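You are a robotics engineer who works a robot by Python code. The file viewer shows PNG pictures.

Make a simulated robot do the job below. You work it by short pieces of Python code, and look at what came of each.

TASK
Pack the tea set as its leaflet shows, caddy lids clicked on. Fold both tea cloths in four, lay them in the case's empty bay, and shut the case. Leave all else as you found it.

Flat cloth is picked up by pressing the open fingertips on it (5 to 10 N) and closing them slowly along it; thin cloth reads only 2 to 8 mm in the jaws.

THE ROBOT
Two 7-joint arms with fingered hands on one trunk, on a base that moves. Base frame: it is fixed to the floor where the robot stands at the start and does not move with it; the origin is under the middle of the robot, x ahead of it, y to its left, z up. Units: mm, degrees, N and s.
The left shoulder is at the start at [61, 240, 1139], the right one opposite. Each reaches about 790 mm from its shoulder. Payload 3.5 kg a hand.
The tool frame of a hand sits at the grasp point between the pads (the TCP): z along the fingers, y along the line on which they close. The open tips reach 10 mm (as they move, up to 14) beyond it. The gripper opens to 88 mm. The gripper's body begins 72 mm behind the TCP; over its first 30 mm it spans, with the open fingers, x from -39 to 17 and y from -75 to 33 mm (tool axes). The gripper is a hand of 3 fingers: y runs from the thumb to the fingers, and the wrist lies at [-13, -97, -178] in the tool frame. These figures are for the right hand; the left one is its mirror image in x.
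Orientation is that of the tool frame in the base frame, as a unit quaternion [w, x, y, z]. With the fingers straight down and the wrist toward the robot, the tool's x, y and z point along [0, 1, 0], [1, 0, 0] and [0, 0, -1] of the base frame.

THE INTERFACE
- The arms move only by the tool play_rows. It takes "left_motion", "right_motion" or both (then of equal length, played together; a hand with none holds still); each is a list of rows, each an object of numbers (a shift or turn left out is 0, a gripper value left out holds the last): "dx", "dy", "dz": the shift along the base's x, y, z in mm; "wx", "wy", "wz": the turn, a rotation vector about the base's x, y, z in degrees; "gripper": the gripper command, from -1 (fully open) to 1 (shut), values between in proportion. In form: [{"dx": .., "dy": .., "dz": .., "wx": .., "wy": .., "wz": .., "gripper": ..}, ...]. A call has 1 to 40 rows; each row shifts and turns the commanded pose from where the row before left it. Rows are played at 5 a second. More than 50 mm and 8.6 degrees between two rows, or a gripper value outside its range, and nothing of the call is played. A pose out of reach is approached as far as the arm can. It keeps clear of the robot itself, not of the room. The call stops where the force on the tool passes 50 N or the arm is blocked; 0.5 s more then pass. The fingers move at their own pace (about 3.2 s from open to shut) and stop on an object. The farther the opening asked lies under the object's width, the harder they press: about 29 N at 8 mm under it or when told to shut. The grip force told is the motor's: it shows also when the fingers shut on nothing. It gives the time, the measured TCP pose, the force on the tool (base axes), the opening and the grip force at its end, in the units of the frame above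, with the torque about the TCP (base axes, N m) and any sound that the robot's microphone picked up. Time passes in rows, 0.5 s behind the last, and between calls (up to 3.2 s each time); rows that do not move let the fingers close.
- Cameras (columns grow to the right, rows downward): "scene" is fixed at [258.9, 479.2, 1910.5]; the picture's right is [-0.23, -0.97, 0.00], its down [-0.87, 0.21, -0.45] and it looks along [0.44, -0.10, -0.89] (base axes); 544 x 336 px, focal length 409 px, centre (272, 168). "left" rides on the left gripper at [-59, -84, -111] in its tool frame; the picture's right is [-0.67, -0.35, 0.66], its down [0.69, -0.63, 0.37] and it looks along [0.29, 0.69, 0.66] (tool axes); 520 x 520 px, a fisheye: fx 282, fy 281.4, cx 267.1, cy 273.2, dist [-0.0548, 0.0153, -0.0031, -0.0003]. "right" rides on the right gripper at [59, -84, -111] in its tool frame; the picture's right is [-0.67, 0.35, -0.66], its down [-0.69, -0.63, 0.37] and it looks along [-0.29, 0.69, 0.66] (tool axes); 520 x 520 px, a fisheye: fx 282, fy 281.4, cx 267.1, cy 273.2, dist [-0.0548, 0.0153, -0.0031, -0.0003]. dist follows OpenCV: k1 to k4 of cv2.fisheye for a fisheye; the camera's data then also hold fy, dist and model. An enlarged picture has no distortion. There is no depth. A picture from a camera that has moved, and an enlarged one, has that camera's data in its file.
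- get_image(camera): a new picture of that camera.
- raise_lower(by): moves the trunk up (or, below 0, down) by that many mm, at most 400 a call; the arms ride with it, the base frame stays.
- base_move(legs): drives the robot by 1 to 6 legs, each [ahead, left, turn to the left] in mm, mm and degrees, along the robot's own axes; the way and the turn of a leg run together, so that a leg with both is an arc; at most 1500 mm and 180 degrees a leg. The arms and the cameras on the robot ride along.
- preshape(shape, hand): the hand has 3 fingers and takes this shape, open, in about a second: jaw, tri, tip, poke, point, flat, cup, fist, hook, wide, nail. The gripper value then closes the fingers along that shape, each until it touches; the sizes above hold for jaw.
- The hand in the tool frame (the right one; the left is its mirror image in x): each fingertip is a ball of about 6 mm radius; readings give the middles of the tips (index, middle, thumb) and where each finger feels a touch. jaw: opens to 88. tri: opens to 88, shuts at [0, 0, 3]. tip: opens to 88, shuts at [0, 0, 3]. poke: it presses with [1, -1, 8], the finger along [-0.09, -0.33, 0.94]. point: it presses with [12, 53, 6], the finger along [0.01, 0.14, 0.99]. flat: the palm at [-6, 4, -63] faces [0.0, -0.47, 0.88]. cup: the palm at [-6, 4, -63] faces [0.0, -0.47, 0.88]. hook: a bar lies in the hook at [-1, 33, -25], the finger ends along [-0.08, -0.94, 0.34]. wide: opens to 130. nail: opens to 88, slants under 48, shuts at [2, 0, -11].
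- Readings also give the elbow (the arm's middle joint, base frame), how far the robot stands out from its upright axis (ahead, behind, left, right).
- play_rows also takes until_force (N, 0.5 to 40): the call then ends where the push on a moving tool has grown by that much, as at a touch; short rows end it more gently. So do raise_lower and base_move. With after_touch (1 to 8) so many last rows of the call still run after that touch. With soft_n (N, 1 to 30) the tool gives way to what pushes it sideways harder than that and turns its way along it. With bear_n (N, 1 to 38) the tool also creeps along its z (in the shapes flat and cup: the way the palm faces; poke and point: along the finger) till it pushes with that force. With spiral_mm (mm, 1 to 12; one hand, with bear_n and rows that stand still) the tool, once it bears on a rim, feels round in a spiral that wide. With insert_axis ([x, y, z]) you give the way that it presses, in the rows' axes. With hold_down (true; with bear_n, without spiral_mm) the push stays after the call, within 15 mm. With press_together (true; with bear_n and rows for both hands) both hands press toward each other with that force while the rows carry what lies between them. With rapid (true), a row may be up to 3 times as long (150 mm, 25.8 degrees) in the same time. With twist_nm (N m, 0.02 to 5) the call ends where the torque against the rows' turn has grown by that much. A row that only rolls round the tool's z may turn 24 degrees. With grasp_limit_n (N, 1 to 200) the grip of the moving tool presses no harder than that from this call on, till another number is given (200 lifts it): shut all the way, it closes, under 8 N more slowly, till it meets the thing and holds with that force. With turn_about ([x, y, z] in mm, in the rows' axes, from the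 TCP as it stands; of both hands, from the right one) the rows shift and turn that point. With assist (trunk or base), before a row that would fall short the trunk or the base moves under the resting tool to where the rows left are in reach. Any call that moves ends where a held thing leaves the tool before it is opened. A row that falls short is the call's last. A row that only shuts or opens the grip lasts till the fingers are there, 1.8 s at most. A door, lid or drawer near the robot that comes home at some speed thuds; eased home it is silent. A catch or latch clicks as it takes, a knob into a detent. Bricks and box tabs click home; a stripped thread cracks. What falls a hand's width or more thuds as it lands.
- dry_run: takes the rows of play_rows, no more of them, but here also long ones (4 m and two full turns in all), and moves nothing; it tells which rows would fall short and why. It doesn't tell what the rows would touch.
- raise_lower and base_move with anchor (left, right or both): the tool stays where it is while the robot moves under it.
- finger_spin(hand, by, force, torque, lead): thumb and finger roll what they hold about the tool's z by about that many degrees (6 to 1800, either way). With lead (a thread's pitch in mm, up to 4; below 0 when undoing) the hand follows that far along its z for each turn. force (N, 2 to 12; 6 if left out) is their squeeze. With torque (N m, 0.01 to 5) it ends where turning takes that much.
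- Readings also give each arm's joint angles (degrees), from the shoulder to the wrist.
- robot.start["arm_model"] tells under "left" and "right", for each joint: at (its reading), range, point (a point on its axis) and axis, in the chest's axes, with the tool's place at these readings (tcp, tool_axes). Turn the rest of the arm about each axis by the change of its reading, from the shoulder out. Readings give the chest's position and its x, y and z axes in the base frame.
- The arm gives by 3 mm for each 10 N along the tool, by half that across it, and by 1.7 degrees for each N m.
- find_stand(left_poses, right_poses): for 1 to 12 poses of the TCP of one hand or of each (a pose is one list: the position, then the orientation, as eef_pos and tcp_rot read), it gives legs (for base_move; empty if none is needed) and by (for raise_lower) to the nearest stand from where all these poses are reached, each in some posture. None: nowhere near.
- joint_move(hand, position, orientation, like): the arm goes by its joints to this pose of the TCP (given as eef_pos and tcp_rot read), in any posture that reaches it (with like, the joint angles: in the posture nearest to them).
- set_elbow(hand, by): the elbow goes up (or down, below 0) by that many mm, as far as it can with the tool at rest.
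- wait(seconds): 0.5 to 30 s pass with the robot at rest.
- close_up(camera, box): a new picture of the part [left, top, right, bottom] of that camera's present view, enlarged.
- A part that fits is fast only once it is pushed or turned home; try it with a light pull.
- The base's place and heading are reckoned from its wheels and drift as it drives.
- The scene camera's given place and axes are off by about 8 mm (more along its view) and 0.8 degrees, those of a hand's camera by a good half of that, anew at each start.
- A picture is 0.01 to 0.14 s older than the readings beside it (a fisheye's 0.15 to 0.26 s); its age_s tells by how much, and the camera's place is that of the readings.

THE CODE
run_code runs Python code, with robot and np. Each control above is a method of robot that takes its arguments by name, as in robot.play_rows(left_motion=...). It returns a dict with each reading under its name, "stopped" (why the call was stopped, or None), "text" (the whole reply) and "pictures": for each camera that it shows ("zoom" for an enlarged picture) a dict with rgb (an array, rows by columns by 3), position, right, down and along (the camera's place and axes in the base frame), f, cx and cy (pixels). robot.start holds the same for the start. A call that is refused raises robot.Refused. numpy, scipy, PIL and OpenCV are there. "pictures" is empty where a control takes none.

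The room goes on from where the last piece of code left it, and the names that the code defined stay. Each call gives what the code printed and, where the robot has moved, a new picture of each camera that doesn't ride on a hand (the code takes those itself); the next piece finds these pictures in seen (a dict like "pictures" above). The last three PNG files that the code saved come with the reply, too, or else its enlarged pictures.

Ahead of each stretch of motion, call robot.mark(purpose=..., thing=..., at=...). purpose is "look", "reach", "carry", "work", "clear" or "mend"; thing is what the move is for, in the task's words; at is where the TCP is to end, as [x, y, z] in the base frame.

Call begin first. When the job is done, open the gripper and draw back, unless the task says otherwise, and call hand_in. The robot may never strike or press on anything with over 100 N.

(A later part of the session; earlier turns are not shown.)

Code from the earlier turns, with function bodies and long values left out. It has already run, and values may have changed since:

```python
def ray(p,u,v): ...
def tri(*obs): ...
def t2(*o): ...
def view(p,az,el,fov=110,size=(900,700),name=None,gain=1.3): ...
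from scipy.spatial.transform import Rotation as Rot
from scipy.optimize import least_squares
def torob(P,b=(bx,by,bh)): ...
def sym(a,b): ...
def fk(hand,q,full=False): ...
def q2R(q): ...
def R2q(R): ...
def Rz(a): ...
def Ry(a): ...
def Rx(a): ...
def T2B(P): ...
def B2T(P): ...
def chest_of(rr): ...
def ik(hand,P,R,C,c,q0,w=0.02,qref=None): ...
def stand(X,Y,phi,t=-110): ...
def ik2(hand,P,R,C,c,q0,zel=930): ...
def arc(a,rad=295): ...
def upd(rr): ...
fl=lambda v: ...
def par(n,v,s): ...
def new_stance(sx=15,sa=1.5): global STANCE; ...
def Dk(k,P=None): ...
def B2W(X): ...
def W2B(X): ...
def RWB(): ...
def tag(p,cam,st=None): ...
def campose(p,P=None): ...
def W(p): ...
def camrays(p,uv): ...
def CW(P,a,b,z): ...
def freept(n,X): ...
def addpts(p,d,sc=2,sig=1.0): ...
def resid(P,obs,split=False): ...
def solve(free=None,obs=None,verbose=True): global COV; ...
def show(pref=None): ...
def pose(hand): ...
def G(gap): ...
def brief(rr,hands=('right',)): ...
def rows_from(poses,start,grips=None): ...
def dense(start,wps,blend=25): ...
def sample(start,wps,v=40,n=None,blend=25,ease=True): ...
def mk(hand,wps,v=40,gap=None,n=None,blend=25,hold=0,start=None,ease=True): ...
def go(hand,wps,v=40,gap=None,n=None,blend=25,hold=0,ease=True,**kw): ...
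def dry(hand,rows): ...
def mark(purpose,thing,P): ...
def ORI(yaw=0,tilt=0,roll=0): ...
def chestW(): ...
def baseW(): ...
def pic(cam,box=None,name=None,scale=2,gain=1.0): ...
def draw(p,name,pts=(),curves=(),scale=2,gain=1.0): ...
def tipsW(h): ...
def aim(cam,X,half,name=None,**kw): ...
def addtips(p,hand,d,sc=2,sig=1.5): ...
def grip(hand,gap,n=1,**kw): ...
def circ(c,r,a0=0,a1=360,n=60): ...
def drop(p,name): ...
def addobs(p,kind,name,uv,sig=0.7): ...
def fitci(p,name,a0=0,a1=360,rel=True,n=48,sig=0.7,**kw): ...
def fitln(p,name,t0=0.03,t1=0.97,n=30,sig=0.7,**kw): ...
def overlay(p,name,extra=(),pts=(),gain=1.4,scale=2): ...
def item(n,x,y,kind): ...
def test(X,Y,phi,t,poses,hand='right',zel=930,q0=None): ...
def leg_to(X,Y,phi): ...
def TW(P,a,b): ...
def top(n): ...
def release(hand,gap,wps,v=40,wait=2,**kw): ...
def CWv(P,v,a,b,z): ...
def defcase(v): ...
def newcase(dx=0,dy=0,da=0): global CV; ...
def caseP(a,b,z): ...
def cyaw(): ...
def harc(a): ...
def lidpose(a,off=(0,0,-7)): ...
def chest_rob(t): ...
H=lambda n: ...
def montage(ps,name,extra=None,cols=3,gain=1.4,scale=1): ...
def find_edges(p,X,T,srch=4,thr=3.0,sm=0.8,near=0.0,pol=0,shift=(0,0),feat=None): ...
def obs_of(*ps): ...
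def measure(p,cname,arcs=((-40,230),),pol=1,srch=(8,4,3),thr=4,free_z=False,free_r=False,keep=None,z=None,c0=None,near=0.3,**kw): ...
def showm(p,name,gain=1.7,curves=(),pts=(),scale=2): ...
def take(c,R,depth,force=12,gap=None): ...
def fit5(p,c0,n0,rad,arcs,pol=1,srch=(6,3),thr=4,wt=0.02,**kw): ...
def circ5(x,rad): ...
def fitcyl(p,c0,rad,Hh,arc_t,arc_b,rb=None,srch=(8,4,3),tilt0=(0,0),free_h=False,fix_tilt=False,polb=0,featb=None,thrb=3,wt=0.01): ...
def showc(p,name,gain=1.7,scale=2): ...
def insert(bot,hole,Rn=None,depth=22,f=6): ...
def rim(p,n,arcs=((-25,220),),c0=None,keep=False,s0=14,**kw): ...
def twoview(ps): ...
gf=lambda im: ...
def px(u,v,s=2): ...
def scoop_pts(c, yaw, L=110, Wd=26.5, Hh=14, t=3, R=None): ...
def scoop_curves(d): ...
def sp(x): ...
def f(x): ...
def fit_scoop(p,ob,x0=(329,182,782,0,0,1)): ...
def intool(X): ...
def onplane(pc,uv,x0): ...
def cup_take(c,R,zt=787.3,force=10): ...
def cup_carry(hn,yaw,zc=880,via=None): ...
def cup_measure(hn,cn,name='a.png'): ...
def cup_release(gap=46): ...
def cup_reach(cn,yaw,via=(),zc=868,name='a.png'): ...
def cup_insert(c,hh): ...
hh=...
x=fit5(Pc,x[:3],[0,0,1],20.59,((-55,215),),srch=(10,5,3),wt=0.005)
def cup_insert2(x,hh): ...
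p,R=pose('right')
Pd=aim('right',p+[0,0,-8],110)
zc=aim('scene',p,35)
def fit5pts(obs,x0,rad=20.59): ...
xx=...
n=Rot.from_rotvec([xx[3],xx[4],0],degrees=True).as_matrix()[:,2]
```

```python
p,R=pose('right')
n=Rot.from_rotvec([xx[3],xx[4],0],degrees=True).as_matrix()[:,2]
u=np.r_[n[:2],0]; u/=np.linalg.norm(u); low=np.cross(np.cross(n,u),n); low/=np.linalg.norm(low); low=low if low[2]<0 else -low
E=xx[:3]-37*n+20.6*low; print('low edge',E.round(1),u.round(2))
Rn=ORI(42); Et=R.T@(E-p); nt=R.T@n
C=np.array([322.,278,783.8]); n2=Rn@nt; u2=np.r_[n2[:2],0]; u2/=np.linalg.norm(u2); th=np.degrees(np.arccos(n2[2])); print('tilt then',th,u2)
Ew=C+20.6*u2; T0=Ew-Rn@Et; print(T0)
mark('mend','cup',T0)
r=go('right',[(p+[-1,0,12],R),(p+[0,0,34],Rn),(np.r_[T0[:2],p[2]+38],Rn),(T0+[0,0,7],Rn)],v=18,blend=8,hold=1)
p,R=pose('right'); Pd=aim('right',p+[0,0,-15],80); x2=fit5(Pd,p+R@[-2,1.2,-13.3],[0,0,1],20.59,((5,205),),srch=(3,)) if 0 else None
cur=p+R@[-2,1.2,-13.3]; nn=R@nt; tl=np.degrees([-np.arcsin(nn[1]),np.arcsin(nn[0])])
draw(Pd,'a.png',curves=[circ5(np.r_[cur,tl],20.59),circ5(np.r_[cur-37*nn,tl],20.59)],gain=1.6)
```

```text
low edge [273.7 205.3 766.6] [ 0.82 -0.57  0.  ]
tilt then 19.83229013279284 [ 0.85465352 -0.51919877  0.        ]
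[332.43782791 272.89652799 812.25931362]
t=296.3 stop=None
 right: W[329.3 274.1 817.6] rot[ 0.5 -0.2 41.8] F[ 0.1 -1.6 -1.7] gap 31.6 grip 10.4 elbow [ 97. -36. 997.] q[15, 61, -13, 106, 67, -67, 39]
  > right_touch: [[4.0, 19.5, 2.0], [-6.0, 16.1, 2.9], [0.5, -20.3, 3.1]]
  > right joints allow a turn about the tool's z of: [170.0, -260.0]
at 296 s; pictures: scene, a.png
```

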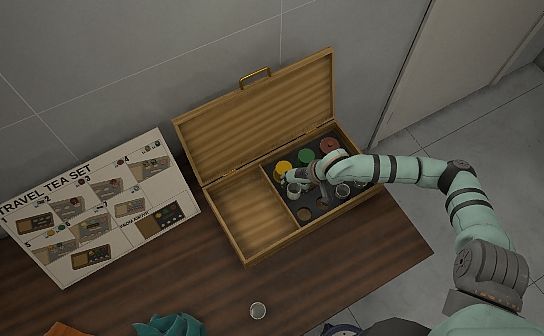

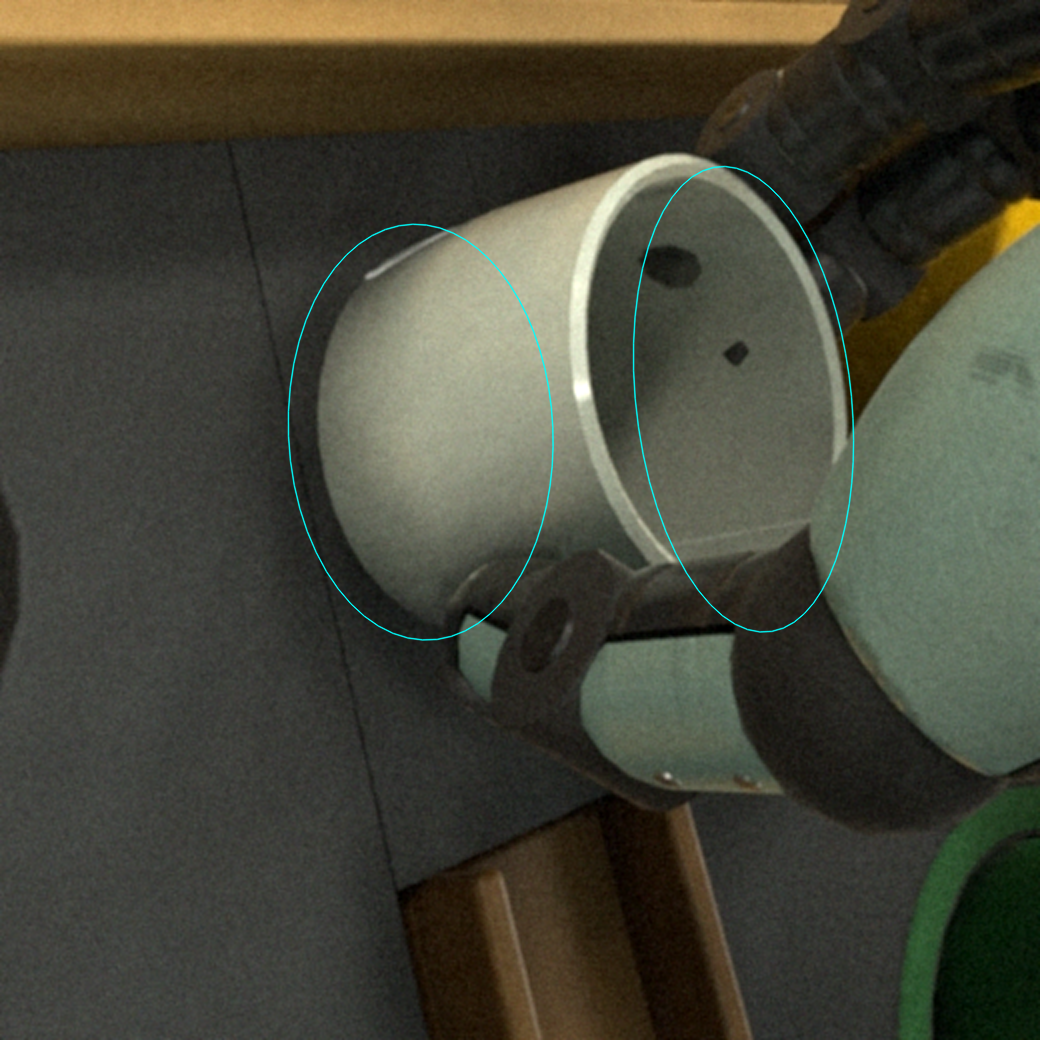

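```python
xx=fit5pts([(Pd,[(570,320),(585,230),(620,178),(675,153),(740,180),(800,245),(835,330),(848,420),(580,420),(610,500),(652,558)])],np.r_[cur,tl])
n=Rot.from_rotvec([xx[3],xx[4],0],degrees=True).as_matrix()[:,2]; print('axis',n.round(2),'in tool',(R.T@n).round(2),'bottom',(xx[:3]-37*n).round(1),'rim in tool',(R.T@(xx[:3]-p)).round(1))
draw(Pd,'a.png',curves=[circ5(xx,20.59),circ5(np.r_[xx[:3]-37*n,xx[3:]],20.59)],gain=1.6)
```

```text
[331.77, 276.19, 827.28, 5.73, 9.28] 0.28
axis [ 0.16 -0.1   0.98] in tool [-0.17  0.06 -0.98] bottom [325.8 279.9 790.9] rim in tool [ 0.   3.2 -9.7]
at 296 s; pictures: a.png
```

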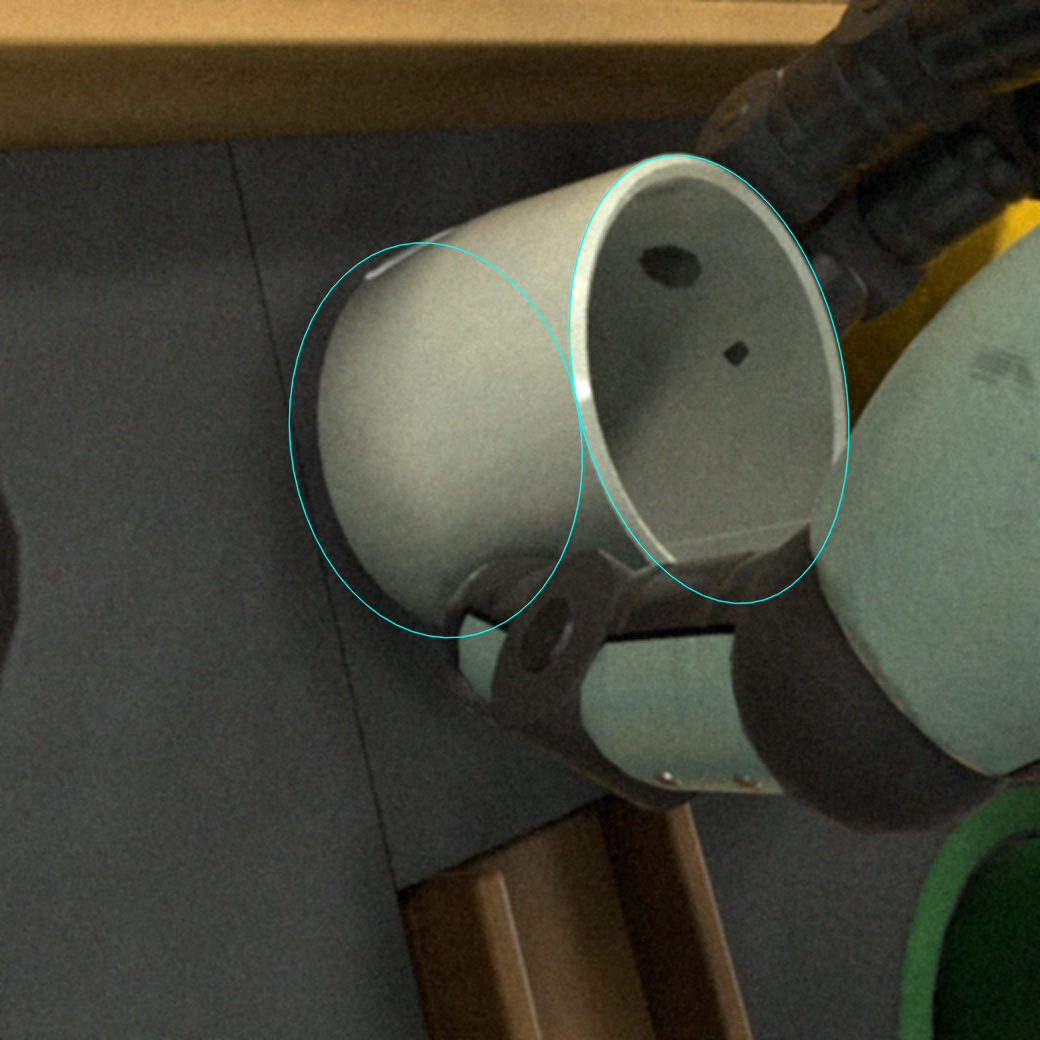

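```python
u=np.r_[n[:2],0]; u/=np.linalg.norm(u)
mark('mend','cup',p-5*u-[0,0,7])
r=go('right',[(p-[0,0,3],R),(p-5*u-[0,0,7],R)],v=2.5,blend=0,until_force=6,ease=False)
r=grip('right',54,n=3)
p,R=pose('right'); Pd=aim('right',p+[0,0,-8],62)
c=measure(Pd,'cup3',arcs=((-20,215),),c0=[326,280,820.6],srch=(25,10,5)); Pd['meas'].pop(); c=rim(Pd,'cup3',arcs=((-20,215),),c0=c,s0=8); showm(Pd,'a.png')
```

```text
t=297.5 stop=None
 right: W[325.  276.7 810.5] rot[ 0.5 -0.2 41.7] F[-0.3 -0.3 -1.1] gap 31.6 grip 10.1 elbow [ 94. -35. 992.] q[14, 60, -13, 106, 65, -67, 40]
  > right_touch: [[4.9, 18.1, 3.3], [-5.0, 15.7, 2.1], [0.7, -22.2, 2.9]]
  > right joints allow a turn about the tool's z of: [170.0, -260.0]
t=299.3 stop=None
 right: W[325.  276.7 810.7] rot[ 0.5 -0.2 41.8] F[-0.2 -0.5 -0.8] gap 53.2 grip 0.1 elbow [ 94. -35. 992.] q[14, 60, -13, 106, 65, -67, 40]
  > left_mean force: [-0.65, 0.46, -0.94]
  > right_mean force: [-0.12, -0.42, -0.92]
  > right joints allow a turn about the tool's z of: [170.0, -260.0]
cup3: [321.92 278.64 820.6 ] r=20.59 n=38/47 rms=0.25  vs model [ 155.09 -154.96   28.47]
cup3: [321.92 278.64 820.6 ] r=20.59 n=38/47 rms=0.25  vs model [ 155.08 -154.97   28.47]
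cup3: [323.91 279.46 818.02] r=20.59 n=47/47 rms=0.07  vs model [ 157.08 -154.15   25.88]
at 299 s; pictures: scene, a.png
```

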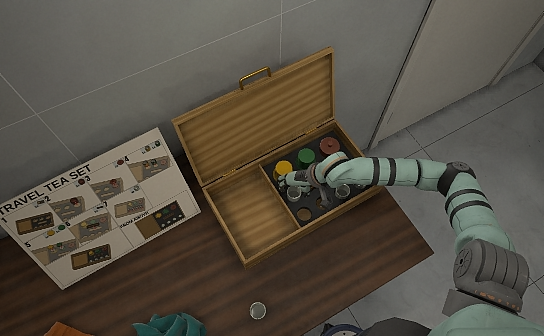

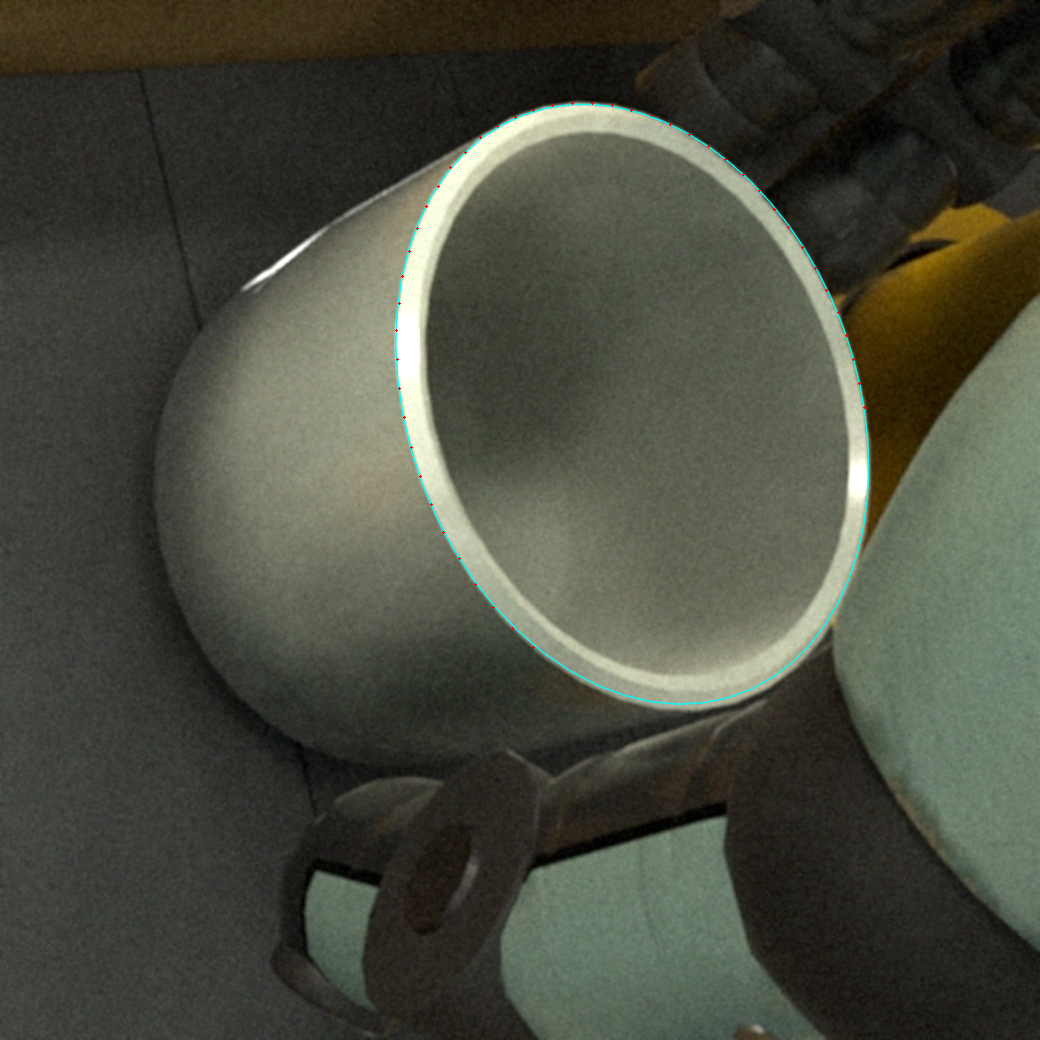

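```python
Rn=ORI(42); c=measure(Pd,'cup3',arcs=((-20,300),),c0=[322.3,278.8,820.0],srch=(8,5,3))
P=np.r_[c[:2],814.0]+Rn@[1.8,-0.3,0]
mark('mend','cup',P)
r=go('right',[(P,Rn)],v=5,ease=False); r=grip('right',0,n=2,grasp_limit_n=10)
p,R=pose('right'); Pd=aim('right',p+[0,0,-8],62); cg=rim(Pd,'cup3',arcs=((5,205),),c0=np.r_[c[:2],820.3]); print((R.T@(cg-p)).round(2))
h=np.array([262.5,212.8,783.8]); T=h+[0,0,30.2]-Rn@[-1,2,0]
mark('carry','cup',T-[0,0,20.6])
r=go('right',[(p+[0,0,18],Rn),(T+[0,0,20],Rn),(T+[0,0,14],Rn)],v=22,blend=8,hold=2)
def cup_measure(hn,cn,name='a.png'):
    p,R=pose('right'); h=np.array(H(hn))
    P=aim('right',p+[0,0,-24],80); c0=p+R@[-0.3,2,-7.0]
    c=measure(P,cn,arcs=((5,205),),c0=c0,srch=(14,8,4,3)); x=fit5(P,c,[0,0,1],20.59,((-10,205),),srch=(4,3),wt=0.005)
    hh=measure(P,'h'+hn+'@1',arcs=((75,275),),pol=0,srch=(6,4,3),c0=h+[0,-1,0]); showm(P,name)
    print('rim in tool',(R.T@(c-p)).round(2)); return P,c,x,hh
Pc,c,x,hh=cup_measure('c2','cup3')
```

```text
cup3: [322.43 278.99 820.  ] r=20.59 n=63/63 rms=0.32  vs model [ 155.6  -154.61   27.87]
t=300.2 stop=None
 right: W[321.1 280.2 814.3] rot[-0.1  0.1 41.8] F[-0.3 -0.4 -0.8] gap 53.2 grip 0.0 elbow [ 96. -34. 993.] q[15, 60, -14, 107, 65, -69, 42]
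  > right joints allow a turn about the tool's z of: [170.0, -260.0]
t=301.9 stop=None
 right: W[321.2 280.  814.3] rot[-0.1  0.1 41.8] F[-0.2 -0.5 -0.8] gap 32.8 grip 9.8 elbow [ 96. -34. 993.] q[15, 60, -14, 107, 65, -69, 42]
  > left_mean force: [-0.65, 0.41, -0.92]
  > right_mean force: [-0.17, -0.46, -0.78]
  > right_touch: [[5.3, 19.2, 3.0], [-7.4, 17.6, 2.8], [-0.1, -21.2, 1.4]]
  > right joints allow a turn about the tool's z of: [170.0, -260.0]
cup3: [323.11 279.64 820.3 ] r=20.59 n=33/40 rms=0.24  vs model [ 156.28 -153.97   28.17]
cup3: [325.79 280.57 816.89] r=20.59 n=40/40 rms=0.12  vs model [ 158.96 -153.03   24.75]
[-2.7   3.81 -2.58]
t=304.1 stop=None
 right: W[260.  212.  827.9] rot[-0.1  0.1 42.3] F[-0.6  0.5 -2. ] gap 33.2 grip 10.0 elbow [  40. -104. 1028.] q[-7, 67, 0, 122, 66, -64, 42]
  > left_mean force: [-0.48, 0.32, -0.68]
  > right_mean force: [-1.13, -0.08, -1.79]
  > right_touch: [[4.6, 18.7, 3.3], [-7.7, 16.9, 3.1], [0.3, -21.7, 2.1]]
  > right joints allow a turn about the tool's z of: [200.0, -270.0]
cup3: [260.13 210.61 834.9 ] r=20.59 n=33/37 rms=0.24  vs model [  93.3  -223.     42.77]
fit5 [2.6113e+02 2.1106e+02 8.3334e+02 1.7000e-01 1.2100e+00] n 53 rms 0.05
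hc2@1: [262.6  213.29 783.82] r=21.42 n=21/21 rms=0.22  vs model [ 0.34 -0.78  0.  ]
rim in tool [-1.13 -0.8  -6.99]
at 304 s; pictures: scene, a.png
```

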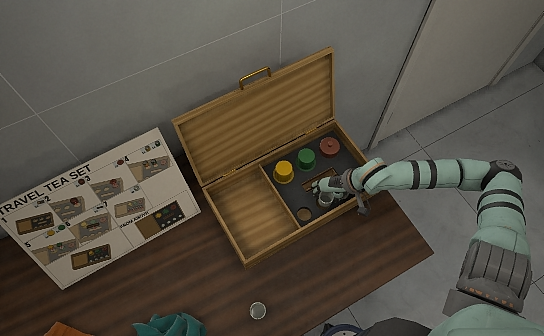

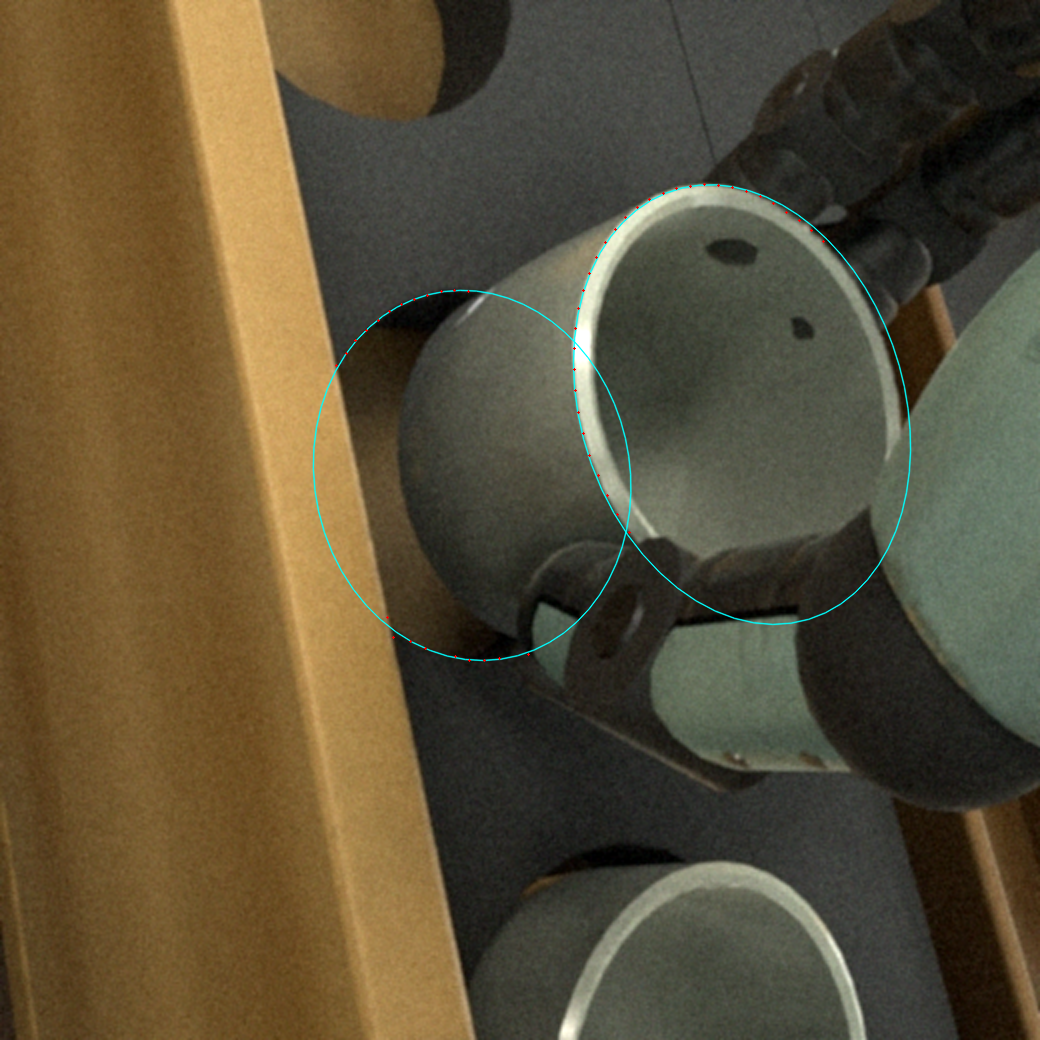

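```python
def cup_enter(x,hh,bias=(0.2,-0.1),d1=4,cn='cup3'):
    p,R=pose('right'); bot=np.r_[x[:2],p[2]-30.5]; T=p+(np.r_[hh[:2]+bias,783.8]-bot)
    go('right',[(T+[0,0,3.5],R)],v=7); e=T+[0,0,3.5]-pose('right')[0]; print('err',e.round(2))
    go('right',[(T+[0,0,1.5],R),(T-[0,0,d1],R)],v=2.5,blend=0,until_force=6,ease=False)
    q,Rq_=pose('right'); print('err',(T-[0,0,d1]-q).round(2))
    P=aim('right',q+[0,0,-10],70); y=fit5(P,q+(x[:3]-p),[0,0,1],20.59,((-10,205),),srch=(12,6,3),wt=0.005)
    print('rim shift in hand',((y[:3]-q)-(x[:3]-p)).round(2),'tilt change',(y[3:]-x[3:]).round(2)); draw(P,'a.png',curves=[circ5(y,20.59)],gain=1.6)
    return T,y
T,y=cup_enter(x+[-0.2,0,0,0,0],hh+[0,-0.3,0])
```

```text
t=304.8 stop=None
 right: W[262.5 213.8 817.4] rot[ 0.   0.3 42.3] F[-1.  -0.1 -1.5] gap 33.2 grip 9.8 elbow [  40. -100. 1021.] q[-6, 66, -2, 120, 64, -63, 41]
  > right_touch: [[4.6, 18.9, 2.7], [-8.3, 16.6, 2.9], [-0.3, -20.3, 2.1]]
  > right joints allow a turn about the tool's z of: [200.0, -270.0]
err [-0.62 -0.05  0.4 ]
t=305.7 stop=None
 right: W[261.7 213.6 810.7] rot[-0.1  0.2 42.3] F[-0.9 -1.2 -0.4] gap 33.2 grip 10.1 elbow [  38.  -99. 1016.] q[-6, 65, -2, 120, 63, -62, 41]
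  > right_touch: [[4.9, 18.8, 2.8], [-8.2, 16.8, 2.9], [-0.3, -21.3, 1.3]]
  > right joints allow a turn about the tool's z of: [200.0, -260.0]
err [ 0.16  0.18 -0.4 ]
fit5 [2.6266e+02 2.1272e+02 8.1659e+02 2.0000e-02 1.2900e+00] n 53 rms 0.04
rim shift in hand [0.01 0.01 0.45] tilt change [-0.15  0.07]
at 306 s; pictures: scene, a.png
```

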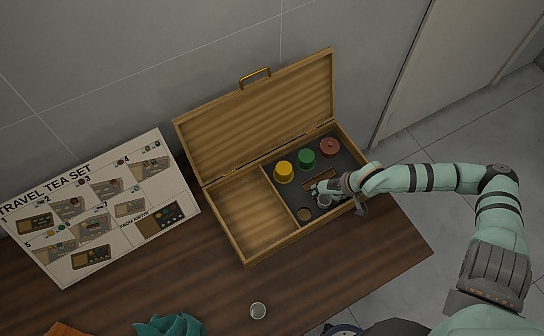

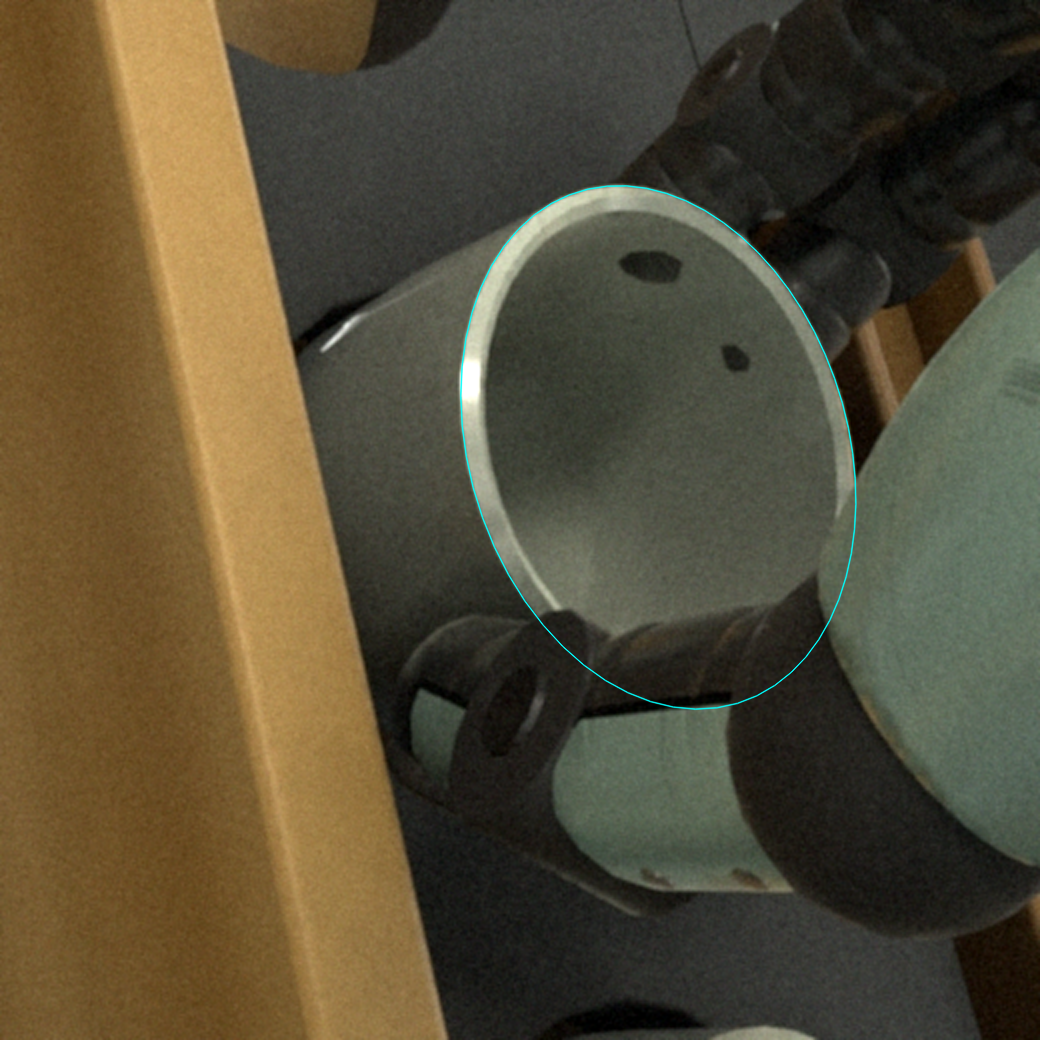

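```python
def cup_down(T,y):
    p,R=pose('right')
    go('right',[(T-[0,0,25],R)],v=3.5,until_force=6,ease=False); q,_=pose('right'); print('depth',(T[2]-q[2]).round(1))
    z=aim('scene',q,35); draw(z,'b.png',gain=1.6)
    return T[2]-q[2]
d=cup_down(T,y)
```

```text
t=307.8 stop=stopped in row 7 (right hand): the force on the tool changed by as much as was asked; the commanded pose now lies on the row's line, as far along as the tool got
 right: W[261.7 214.3 795.6] rot[-0.2 -0.1 42.3] F[-0.5  0.9 -0.2] gap 33.2 grip 10.6 elbow [  34.  -95. 1006.] q[-6, 63, -4, 118, 60, -60, 39]
  > right_touch: [[4.6, 18.1, 2.4], [-7.6, 16.8, 2.5], [0.1, -20.9, 2.2]]
  > right joints allow a turn about the tool's z of: [200.0, -260.0]
  > stopped in row 7 (right hand): the force on the tool changed by as much as was asked; the commanded pose now lies on the row's line, as far along as the tool got
depth 18.7
at 308 s; pictures: scene, b.png
```

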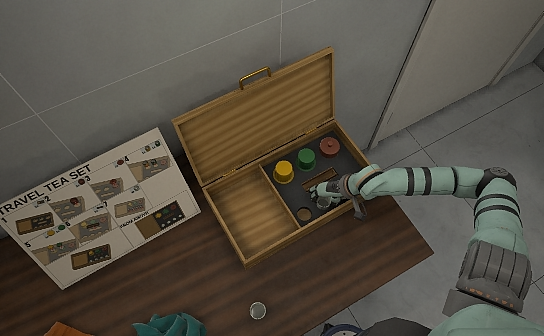

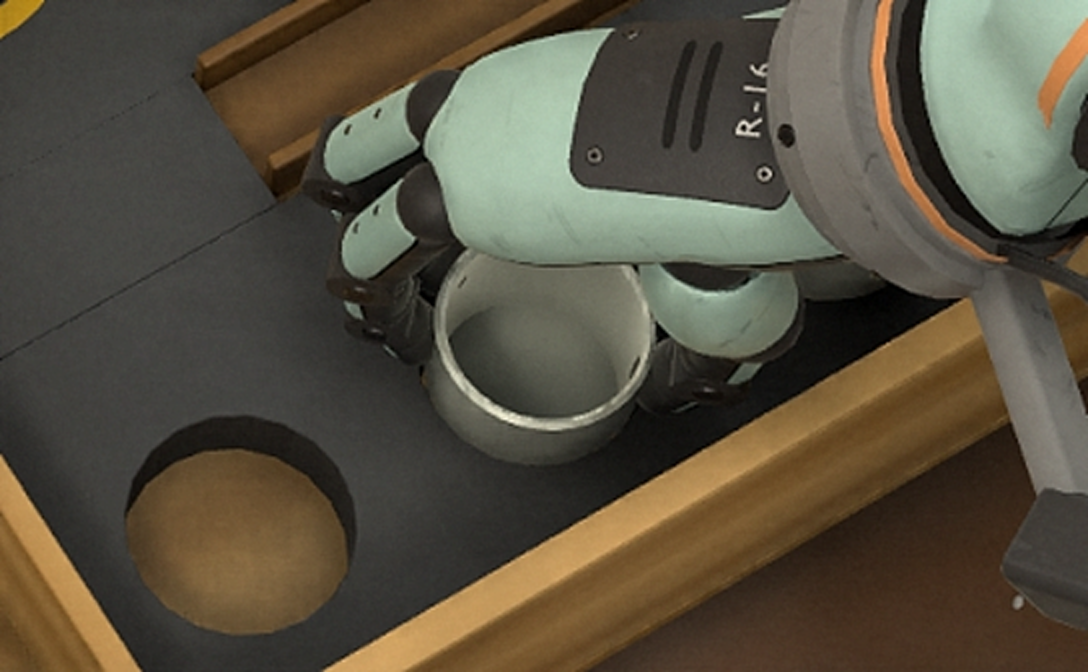

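```python
r=cup_release()
zc=aim('scene',H('c3'),45); draw(zc,'b.png',gain=1.6)
out=cup_reach('cup4',42,zc=866)
```

```text
t=310.4 stop=None
 right: W[261.  214.  839.4] rot[-0.2 -0.1 42.3] F[ 0.1 -0.6 -1. ] gap 46.0 grip 0.0 elbow [  45. -105. 1037.] q[-7, 69, 0, 123, 67, -64, 44]
  > right joints allow a turn about the tool's z of: [200.0, -270.0]
t=314.1 stop=None
 right: W[ 93.8 524.6 823. ] rot[-0.1  0.1 42.2] F[-1.1 -0.4 -0.3] gap 55.2 grip 0.0 elbow [ 95. 181. 919.] q[40, 24, -50, 115, 48, -114, 96]
  > left_mean force: [0.2, 1.79, -1.69]
  > right_mean force: [-0.88, -0.88, -0.81]
  > right joints allow a turn about the tool's z of: [50.0, -310.0]
cup4: [ 94.86 523.24 792.93] r=20.59 n=53/53 rms=0.20  vs model [ 3.05 -0.34  0.8 ]
cup4: [ 94.86 523.24 792.93] r=20.59 n=53/53 rms=0.20  vs model [ 3.05 -0.34  0.8 ]
cup4: [ 93.83 522.89 794.44] r=20.59 n=53/53 rms=0.05  vs model [ 2.02 -0.69  2.31]
at 314 s; pictures: scene, b.png, a.png
```

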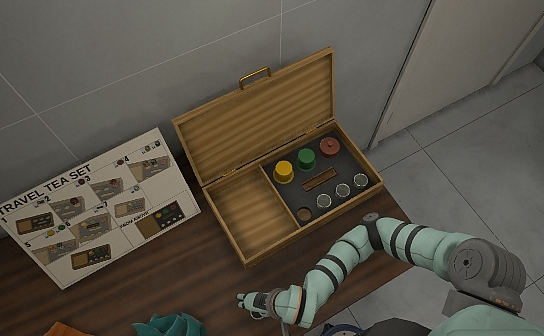

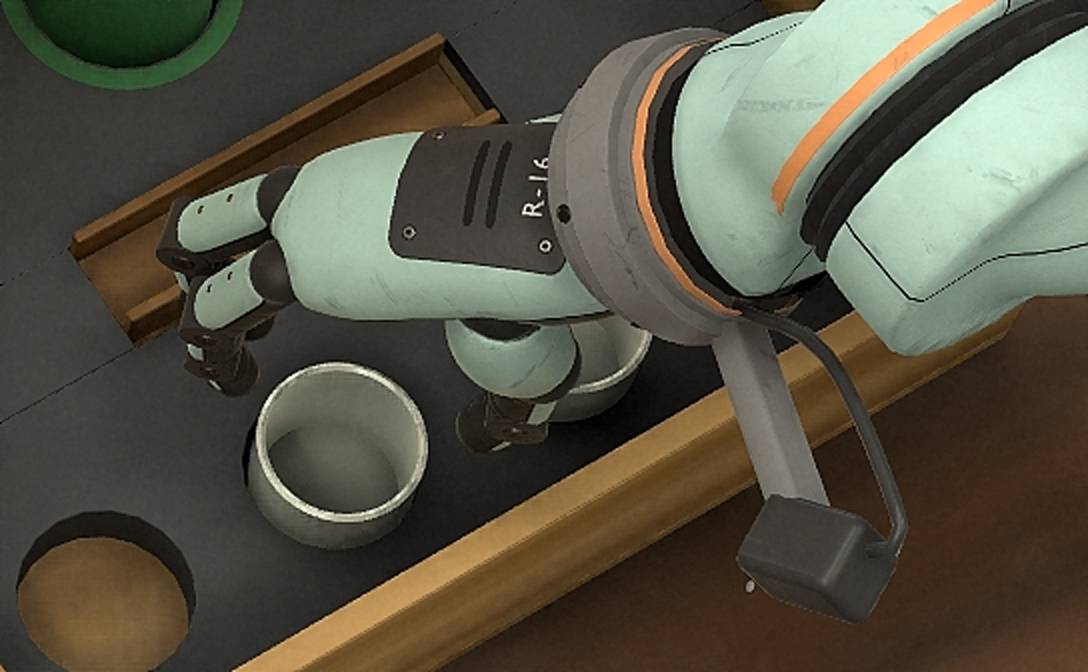

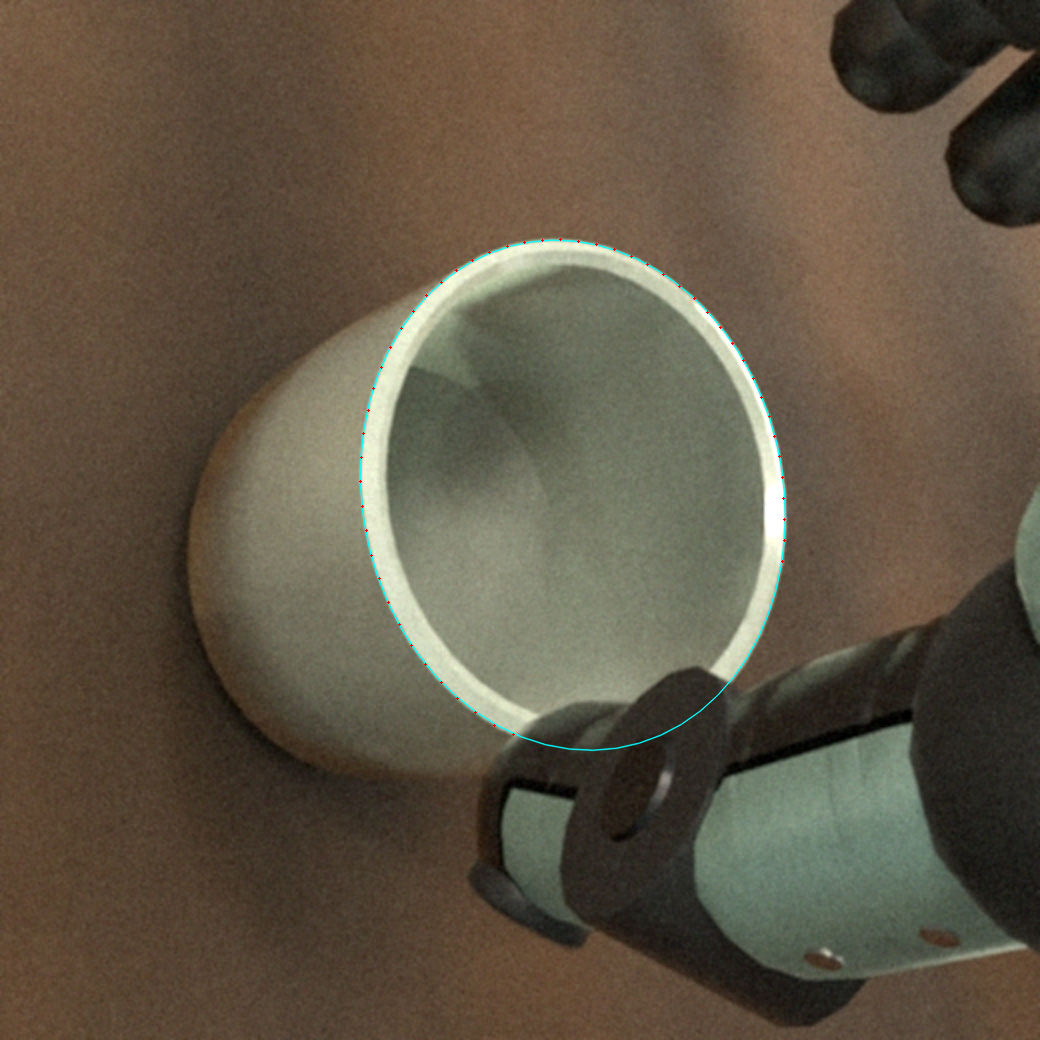

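```python
P,c_,Rn=out
Rk0=pic('right'); Rk1=aim('right',[150,750,770],110); Rk2=aim('right',[220,1030,770],70)
draw(Rk0,'c.png',gain=1.4)
if cup_take(np.array([94.4,523.1])+(Rn@[0.5,0,0])[:2],Rn):
    r=cup_carry('c1',39)
    if r:
        Pc,c,x,hh=cup_measure('c1','cup4')
```

```text
t=316.1 stop=None
 right: W[ 92.9 524.4 787.5] rot[-0.  -0.4 41.7] F[-0.2 -0.8 -0.6] gap 55.2 grip 0.2 elbow [ 90. 173. 914.] q[39, 25, -53, 111, 41, -106, 95]
  > right joints allow a turn about the tool's z of: [50.0, -300.0]
t=317.9 stop=None
 right: W[ 93.6 524.3 787.3] rot[-0.  -0.4 41.7] F[-0.2 -1.5 -0.9] gap 32.4 grip 6.6 elbow [ 89. 172. 914.] q[39, 25, -53, 111, 40, -106, 95]
  > left_mean force: [0.22, 1.81, -1.67]
  > right_mean force: [0.14, -1.44, -0.85]
  > right_touch: [[3.5, 18.4, 3.1], [-7.1, 16.3, 3.3], [-0.3, -21.9, 3.1]]
  > right joints allow a turn about the tool's z of: [50.0, -300.0]
t=321.4 stop=None
 right: W[258.2 278.  834.5] rot[ 0.   0.3 38.9] F[ 0.1 -0.5 -0.5] gap 32.4 grip 9.8 elbow [ 64. -49. 974.] q[7, 56, -7, 123, 62, -82, 55]
  > left_mean force: [0.15, 1.73, -1.29]
  > right_mean force: [0.22, -0.52, -0.67]
  > right_touch: [[3.9, 17.5, 3.0], [-7.6, 16.8, 3.2], [-0.7, -20.6, 3.0]]
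  > right joints allow a turn about the tool's z of: [120.0, -280.0]
cup4: [259.94 277.74 841.49] r=20.59 n=40/40 rms=0.11  vs model [ 168.14 -245.84   49.36]
fit5 [257.16 277.04 844.83  -1.72   1.01] n 53 rms 0.09
hc1@1: [261.58 278.71 783.82] r=21.42 n=21/21 rms=0.18  vs model [ 1.12 -0.5   0.  ]
rim in tool [-1.26  1.14 -7.  ]
at 321 s; pictures: scene, c.png, a.png
```

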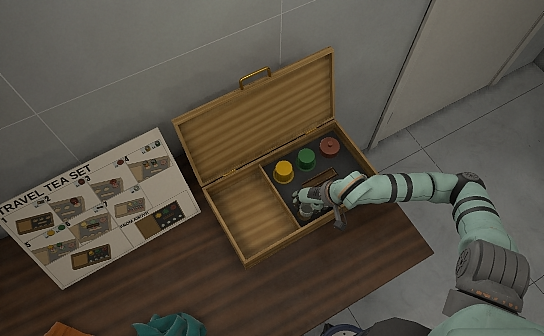

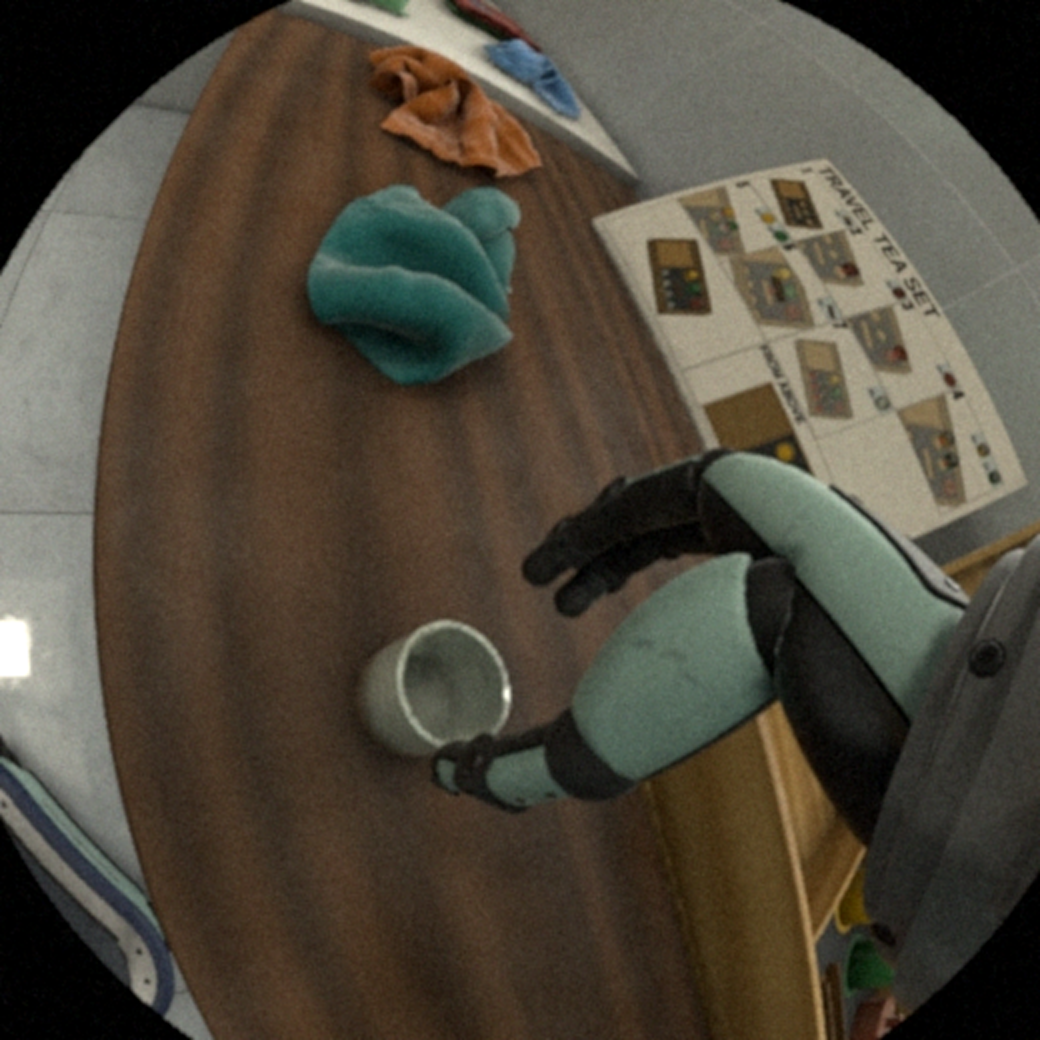

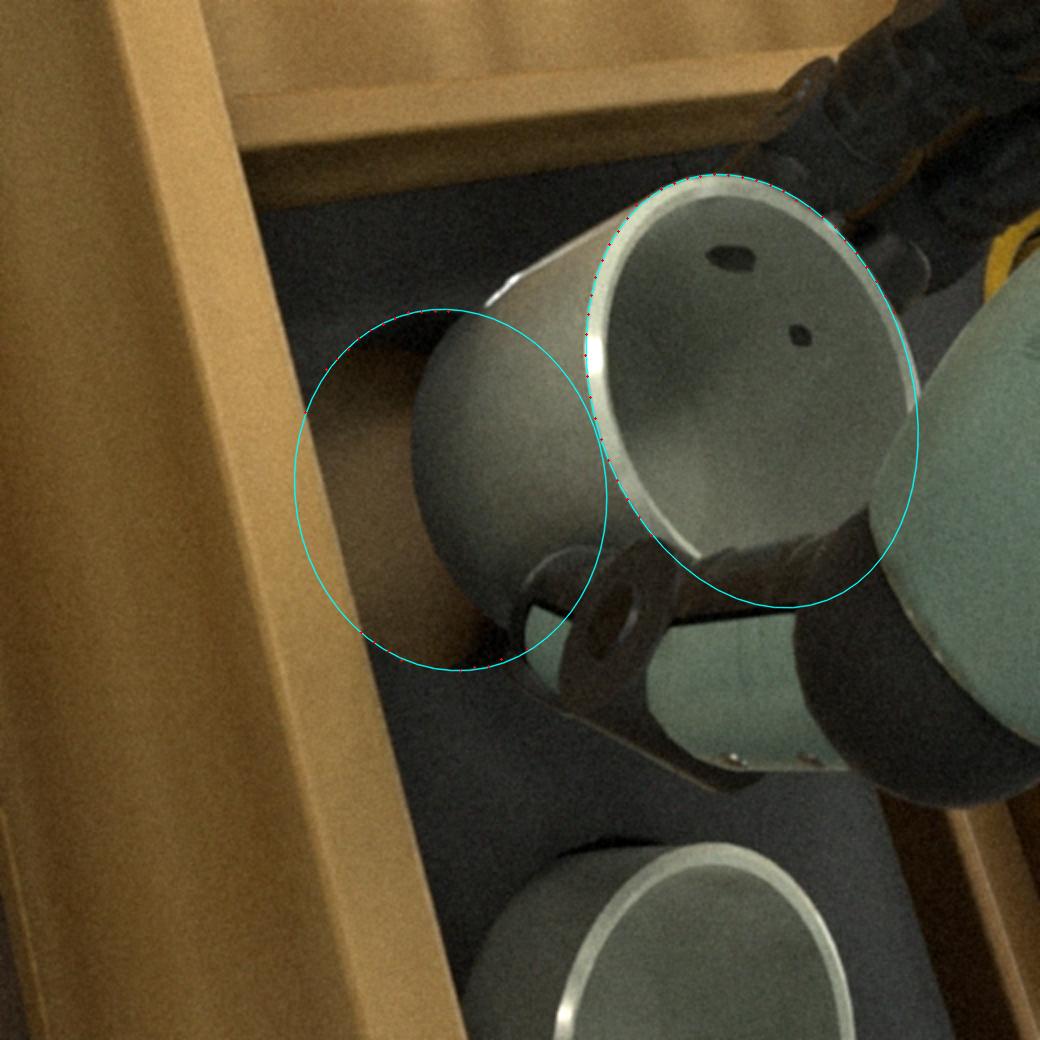

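```python
p,R=pose('right')
xe=np.array([259.1,277.5,842.45,-1.0,0.8])
T,y=cup_enter(xe,np.array([261.1,278.6,783.8]),d1=5,cn='cup4')
print(y-x)
```

```text
t=322.9 stop=None
 right: W[260.6 279.5 817.6] rot[ 0.   0.3 38.9] F[-0.8 -0.6 -0.7] gap 32.4 grip 9.7 elbow [ 60. -45. 966.] q[7, 54, -9, 121, 59, -80, 53]
  > right_touch: [[4.2, 17.7, 2.7], [-7.7, 17.1, 3.6], [0.6, -21.1, 2.9]]
  > right joints allow a turn about the tool's z of: [130.0, -280.0]
err [-0.2  -0.49  0.2 ]
t=324.2 stop=None
 right: W[260.  279.2 809.3] rot[ 0.   0.3 38.9] F[ 0.3 -0.6 -0.9] gap 33.6 grip 10.1 elbow [ 56. -44. 962.] q[6, 54, -9, 120, 57, -78, 52]
  > right_touch: [[3.9, 17.8, 3.0], [-7.0, 16.6, 3.1], [-1.6, -21.1, 2.0]]
  > right joints allow a turn about the tool's z of: [130.0, -270.0]
err [ 0.47 -0.24  0.  ]
fit5 [259.51 278.21 819.75  -2.14   1.56] n 52 rms 0.06
rim shift in hand [-1.32 -0.53  2.5 ] tilt change [-1.14  0.76]
[  2.34937433   1.16524794 -25.0810346   -0.42360263   0.55039019]
at 324 s; pictures: scene, a.png
```

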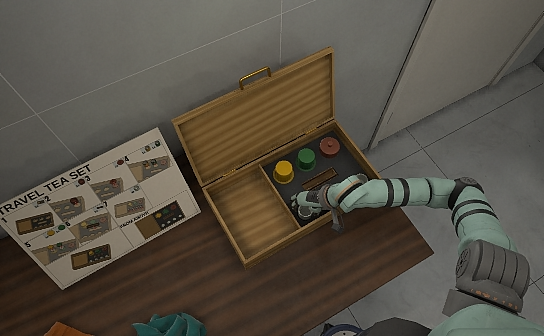

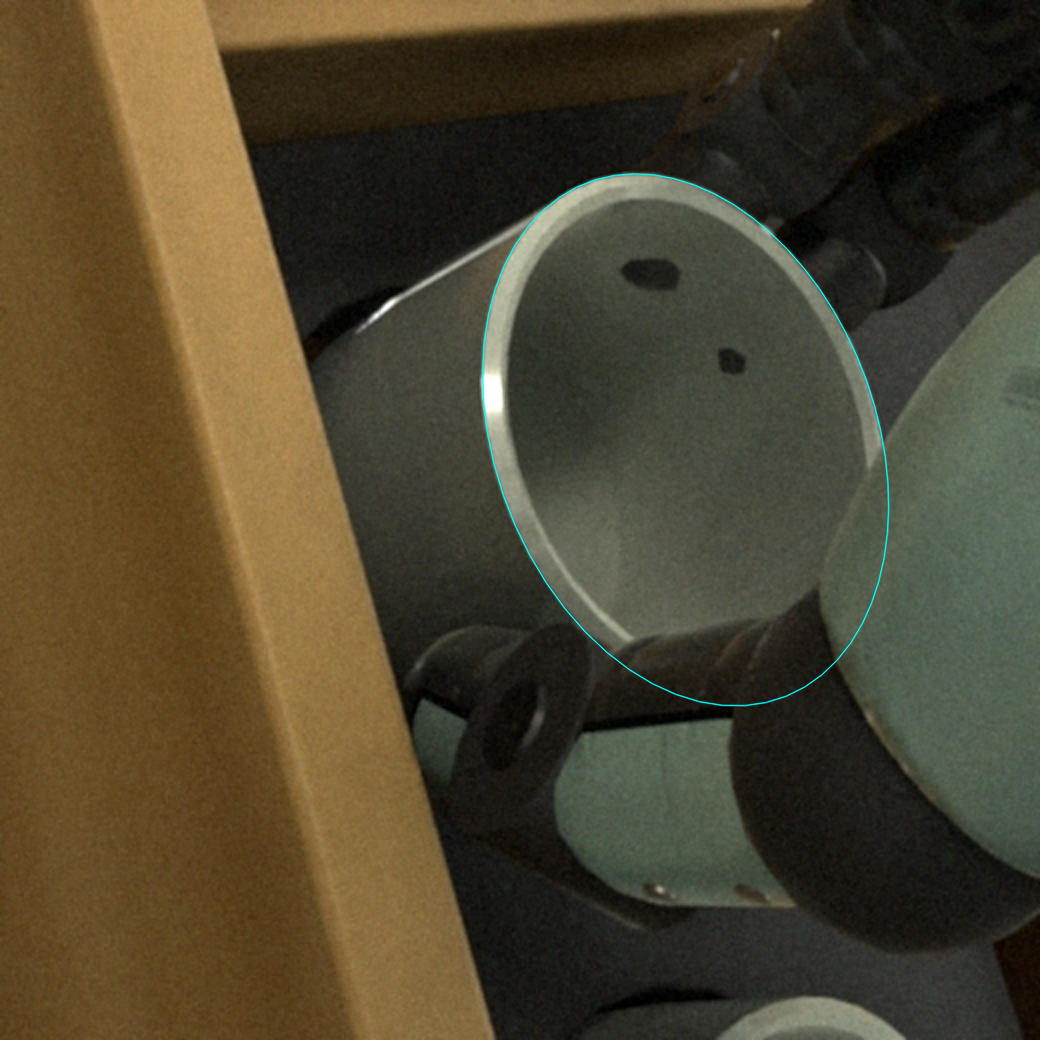

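```python
p,R=pose('right'); T2=T+[0.5,0,0]
go('right',[(np.r_[T2[:2],p[2]-1],R),(T2-[0,0,26],R)],v=3.0,blend=0,until_force=6,ease=False); q,_=pose('right'); print('depth',(T[2]-q[2]).round(1))
z=aim('scene',q,35); draw(z,'b.png',gain=1.6)
```

```text
t=326.5 stop=stopped in row 8 (right hand): the force on the tool changed by as much as was asked; the commanded pose now lies on the row's line, as far along as the tool got
 right: W[260.7 279.3 792.9] rot[ 0.  -0.1 39. ] F[-0.1 -0.2  0.3] gap 33.6 grip 9.8 elbow [ 50. -43. 955.] q[6, 52, -10, 118, 54, -75, 50]
  > right_touch: [[4.7, 19.3, 3.8], [-6.6, 16.2, 3.3], [0.7, -22.0, 2.0]]
  > right joints allow a turn about the tool's z of: [140.0, -270.0]
  > stopped in row 8 (right hand): the force on the tool changed by as much as was asked; the commanded pose now lies on the row's line, as far along as the tool got
depth 21.4
at 326 s; pictures: scene, b.png
```

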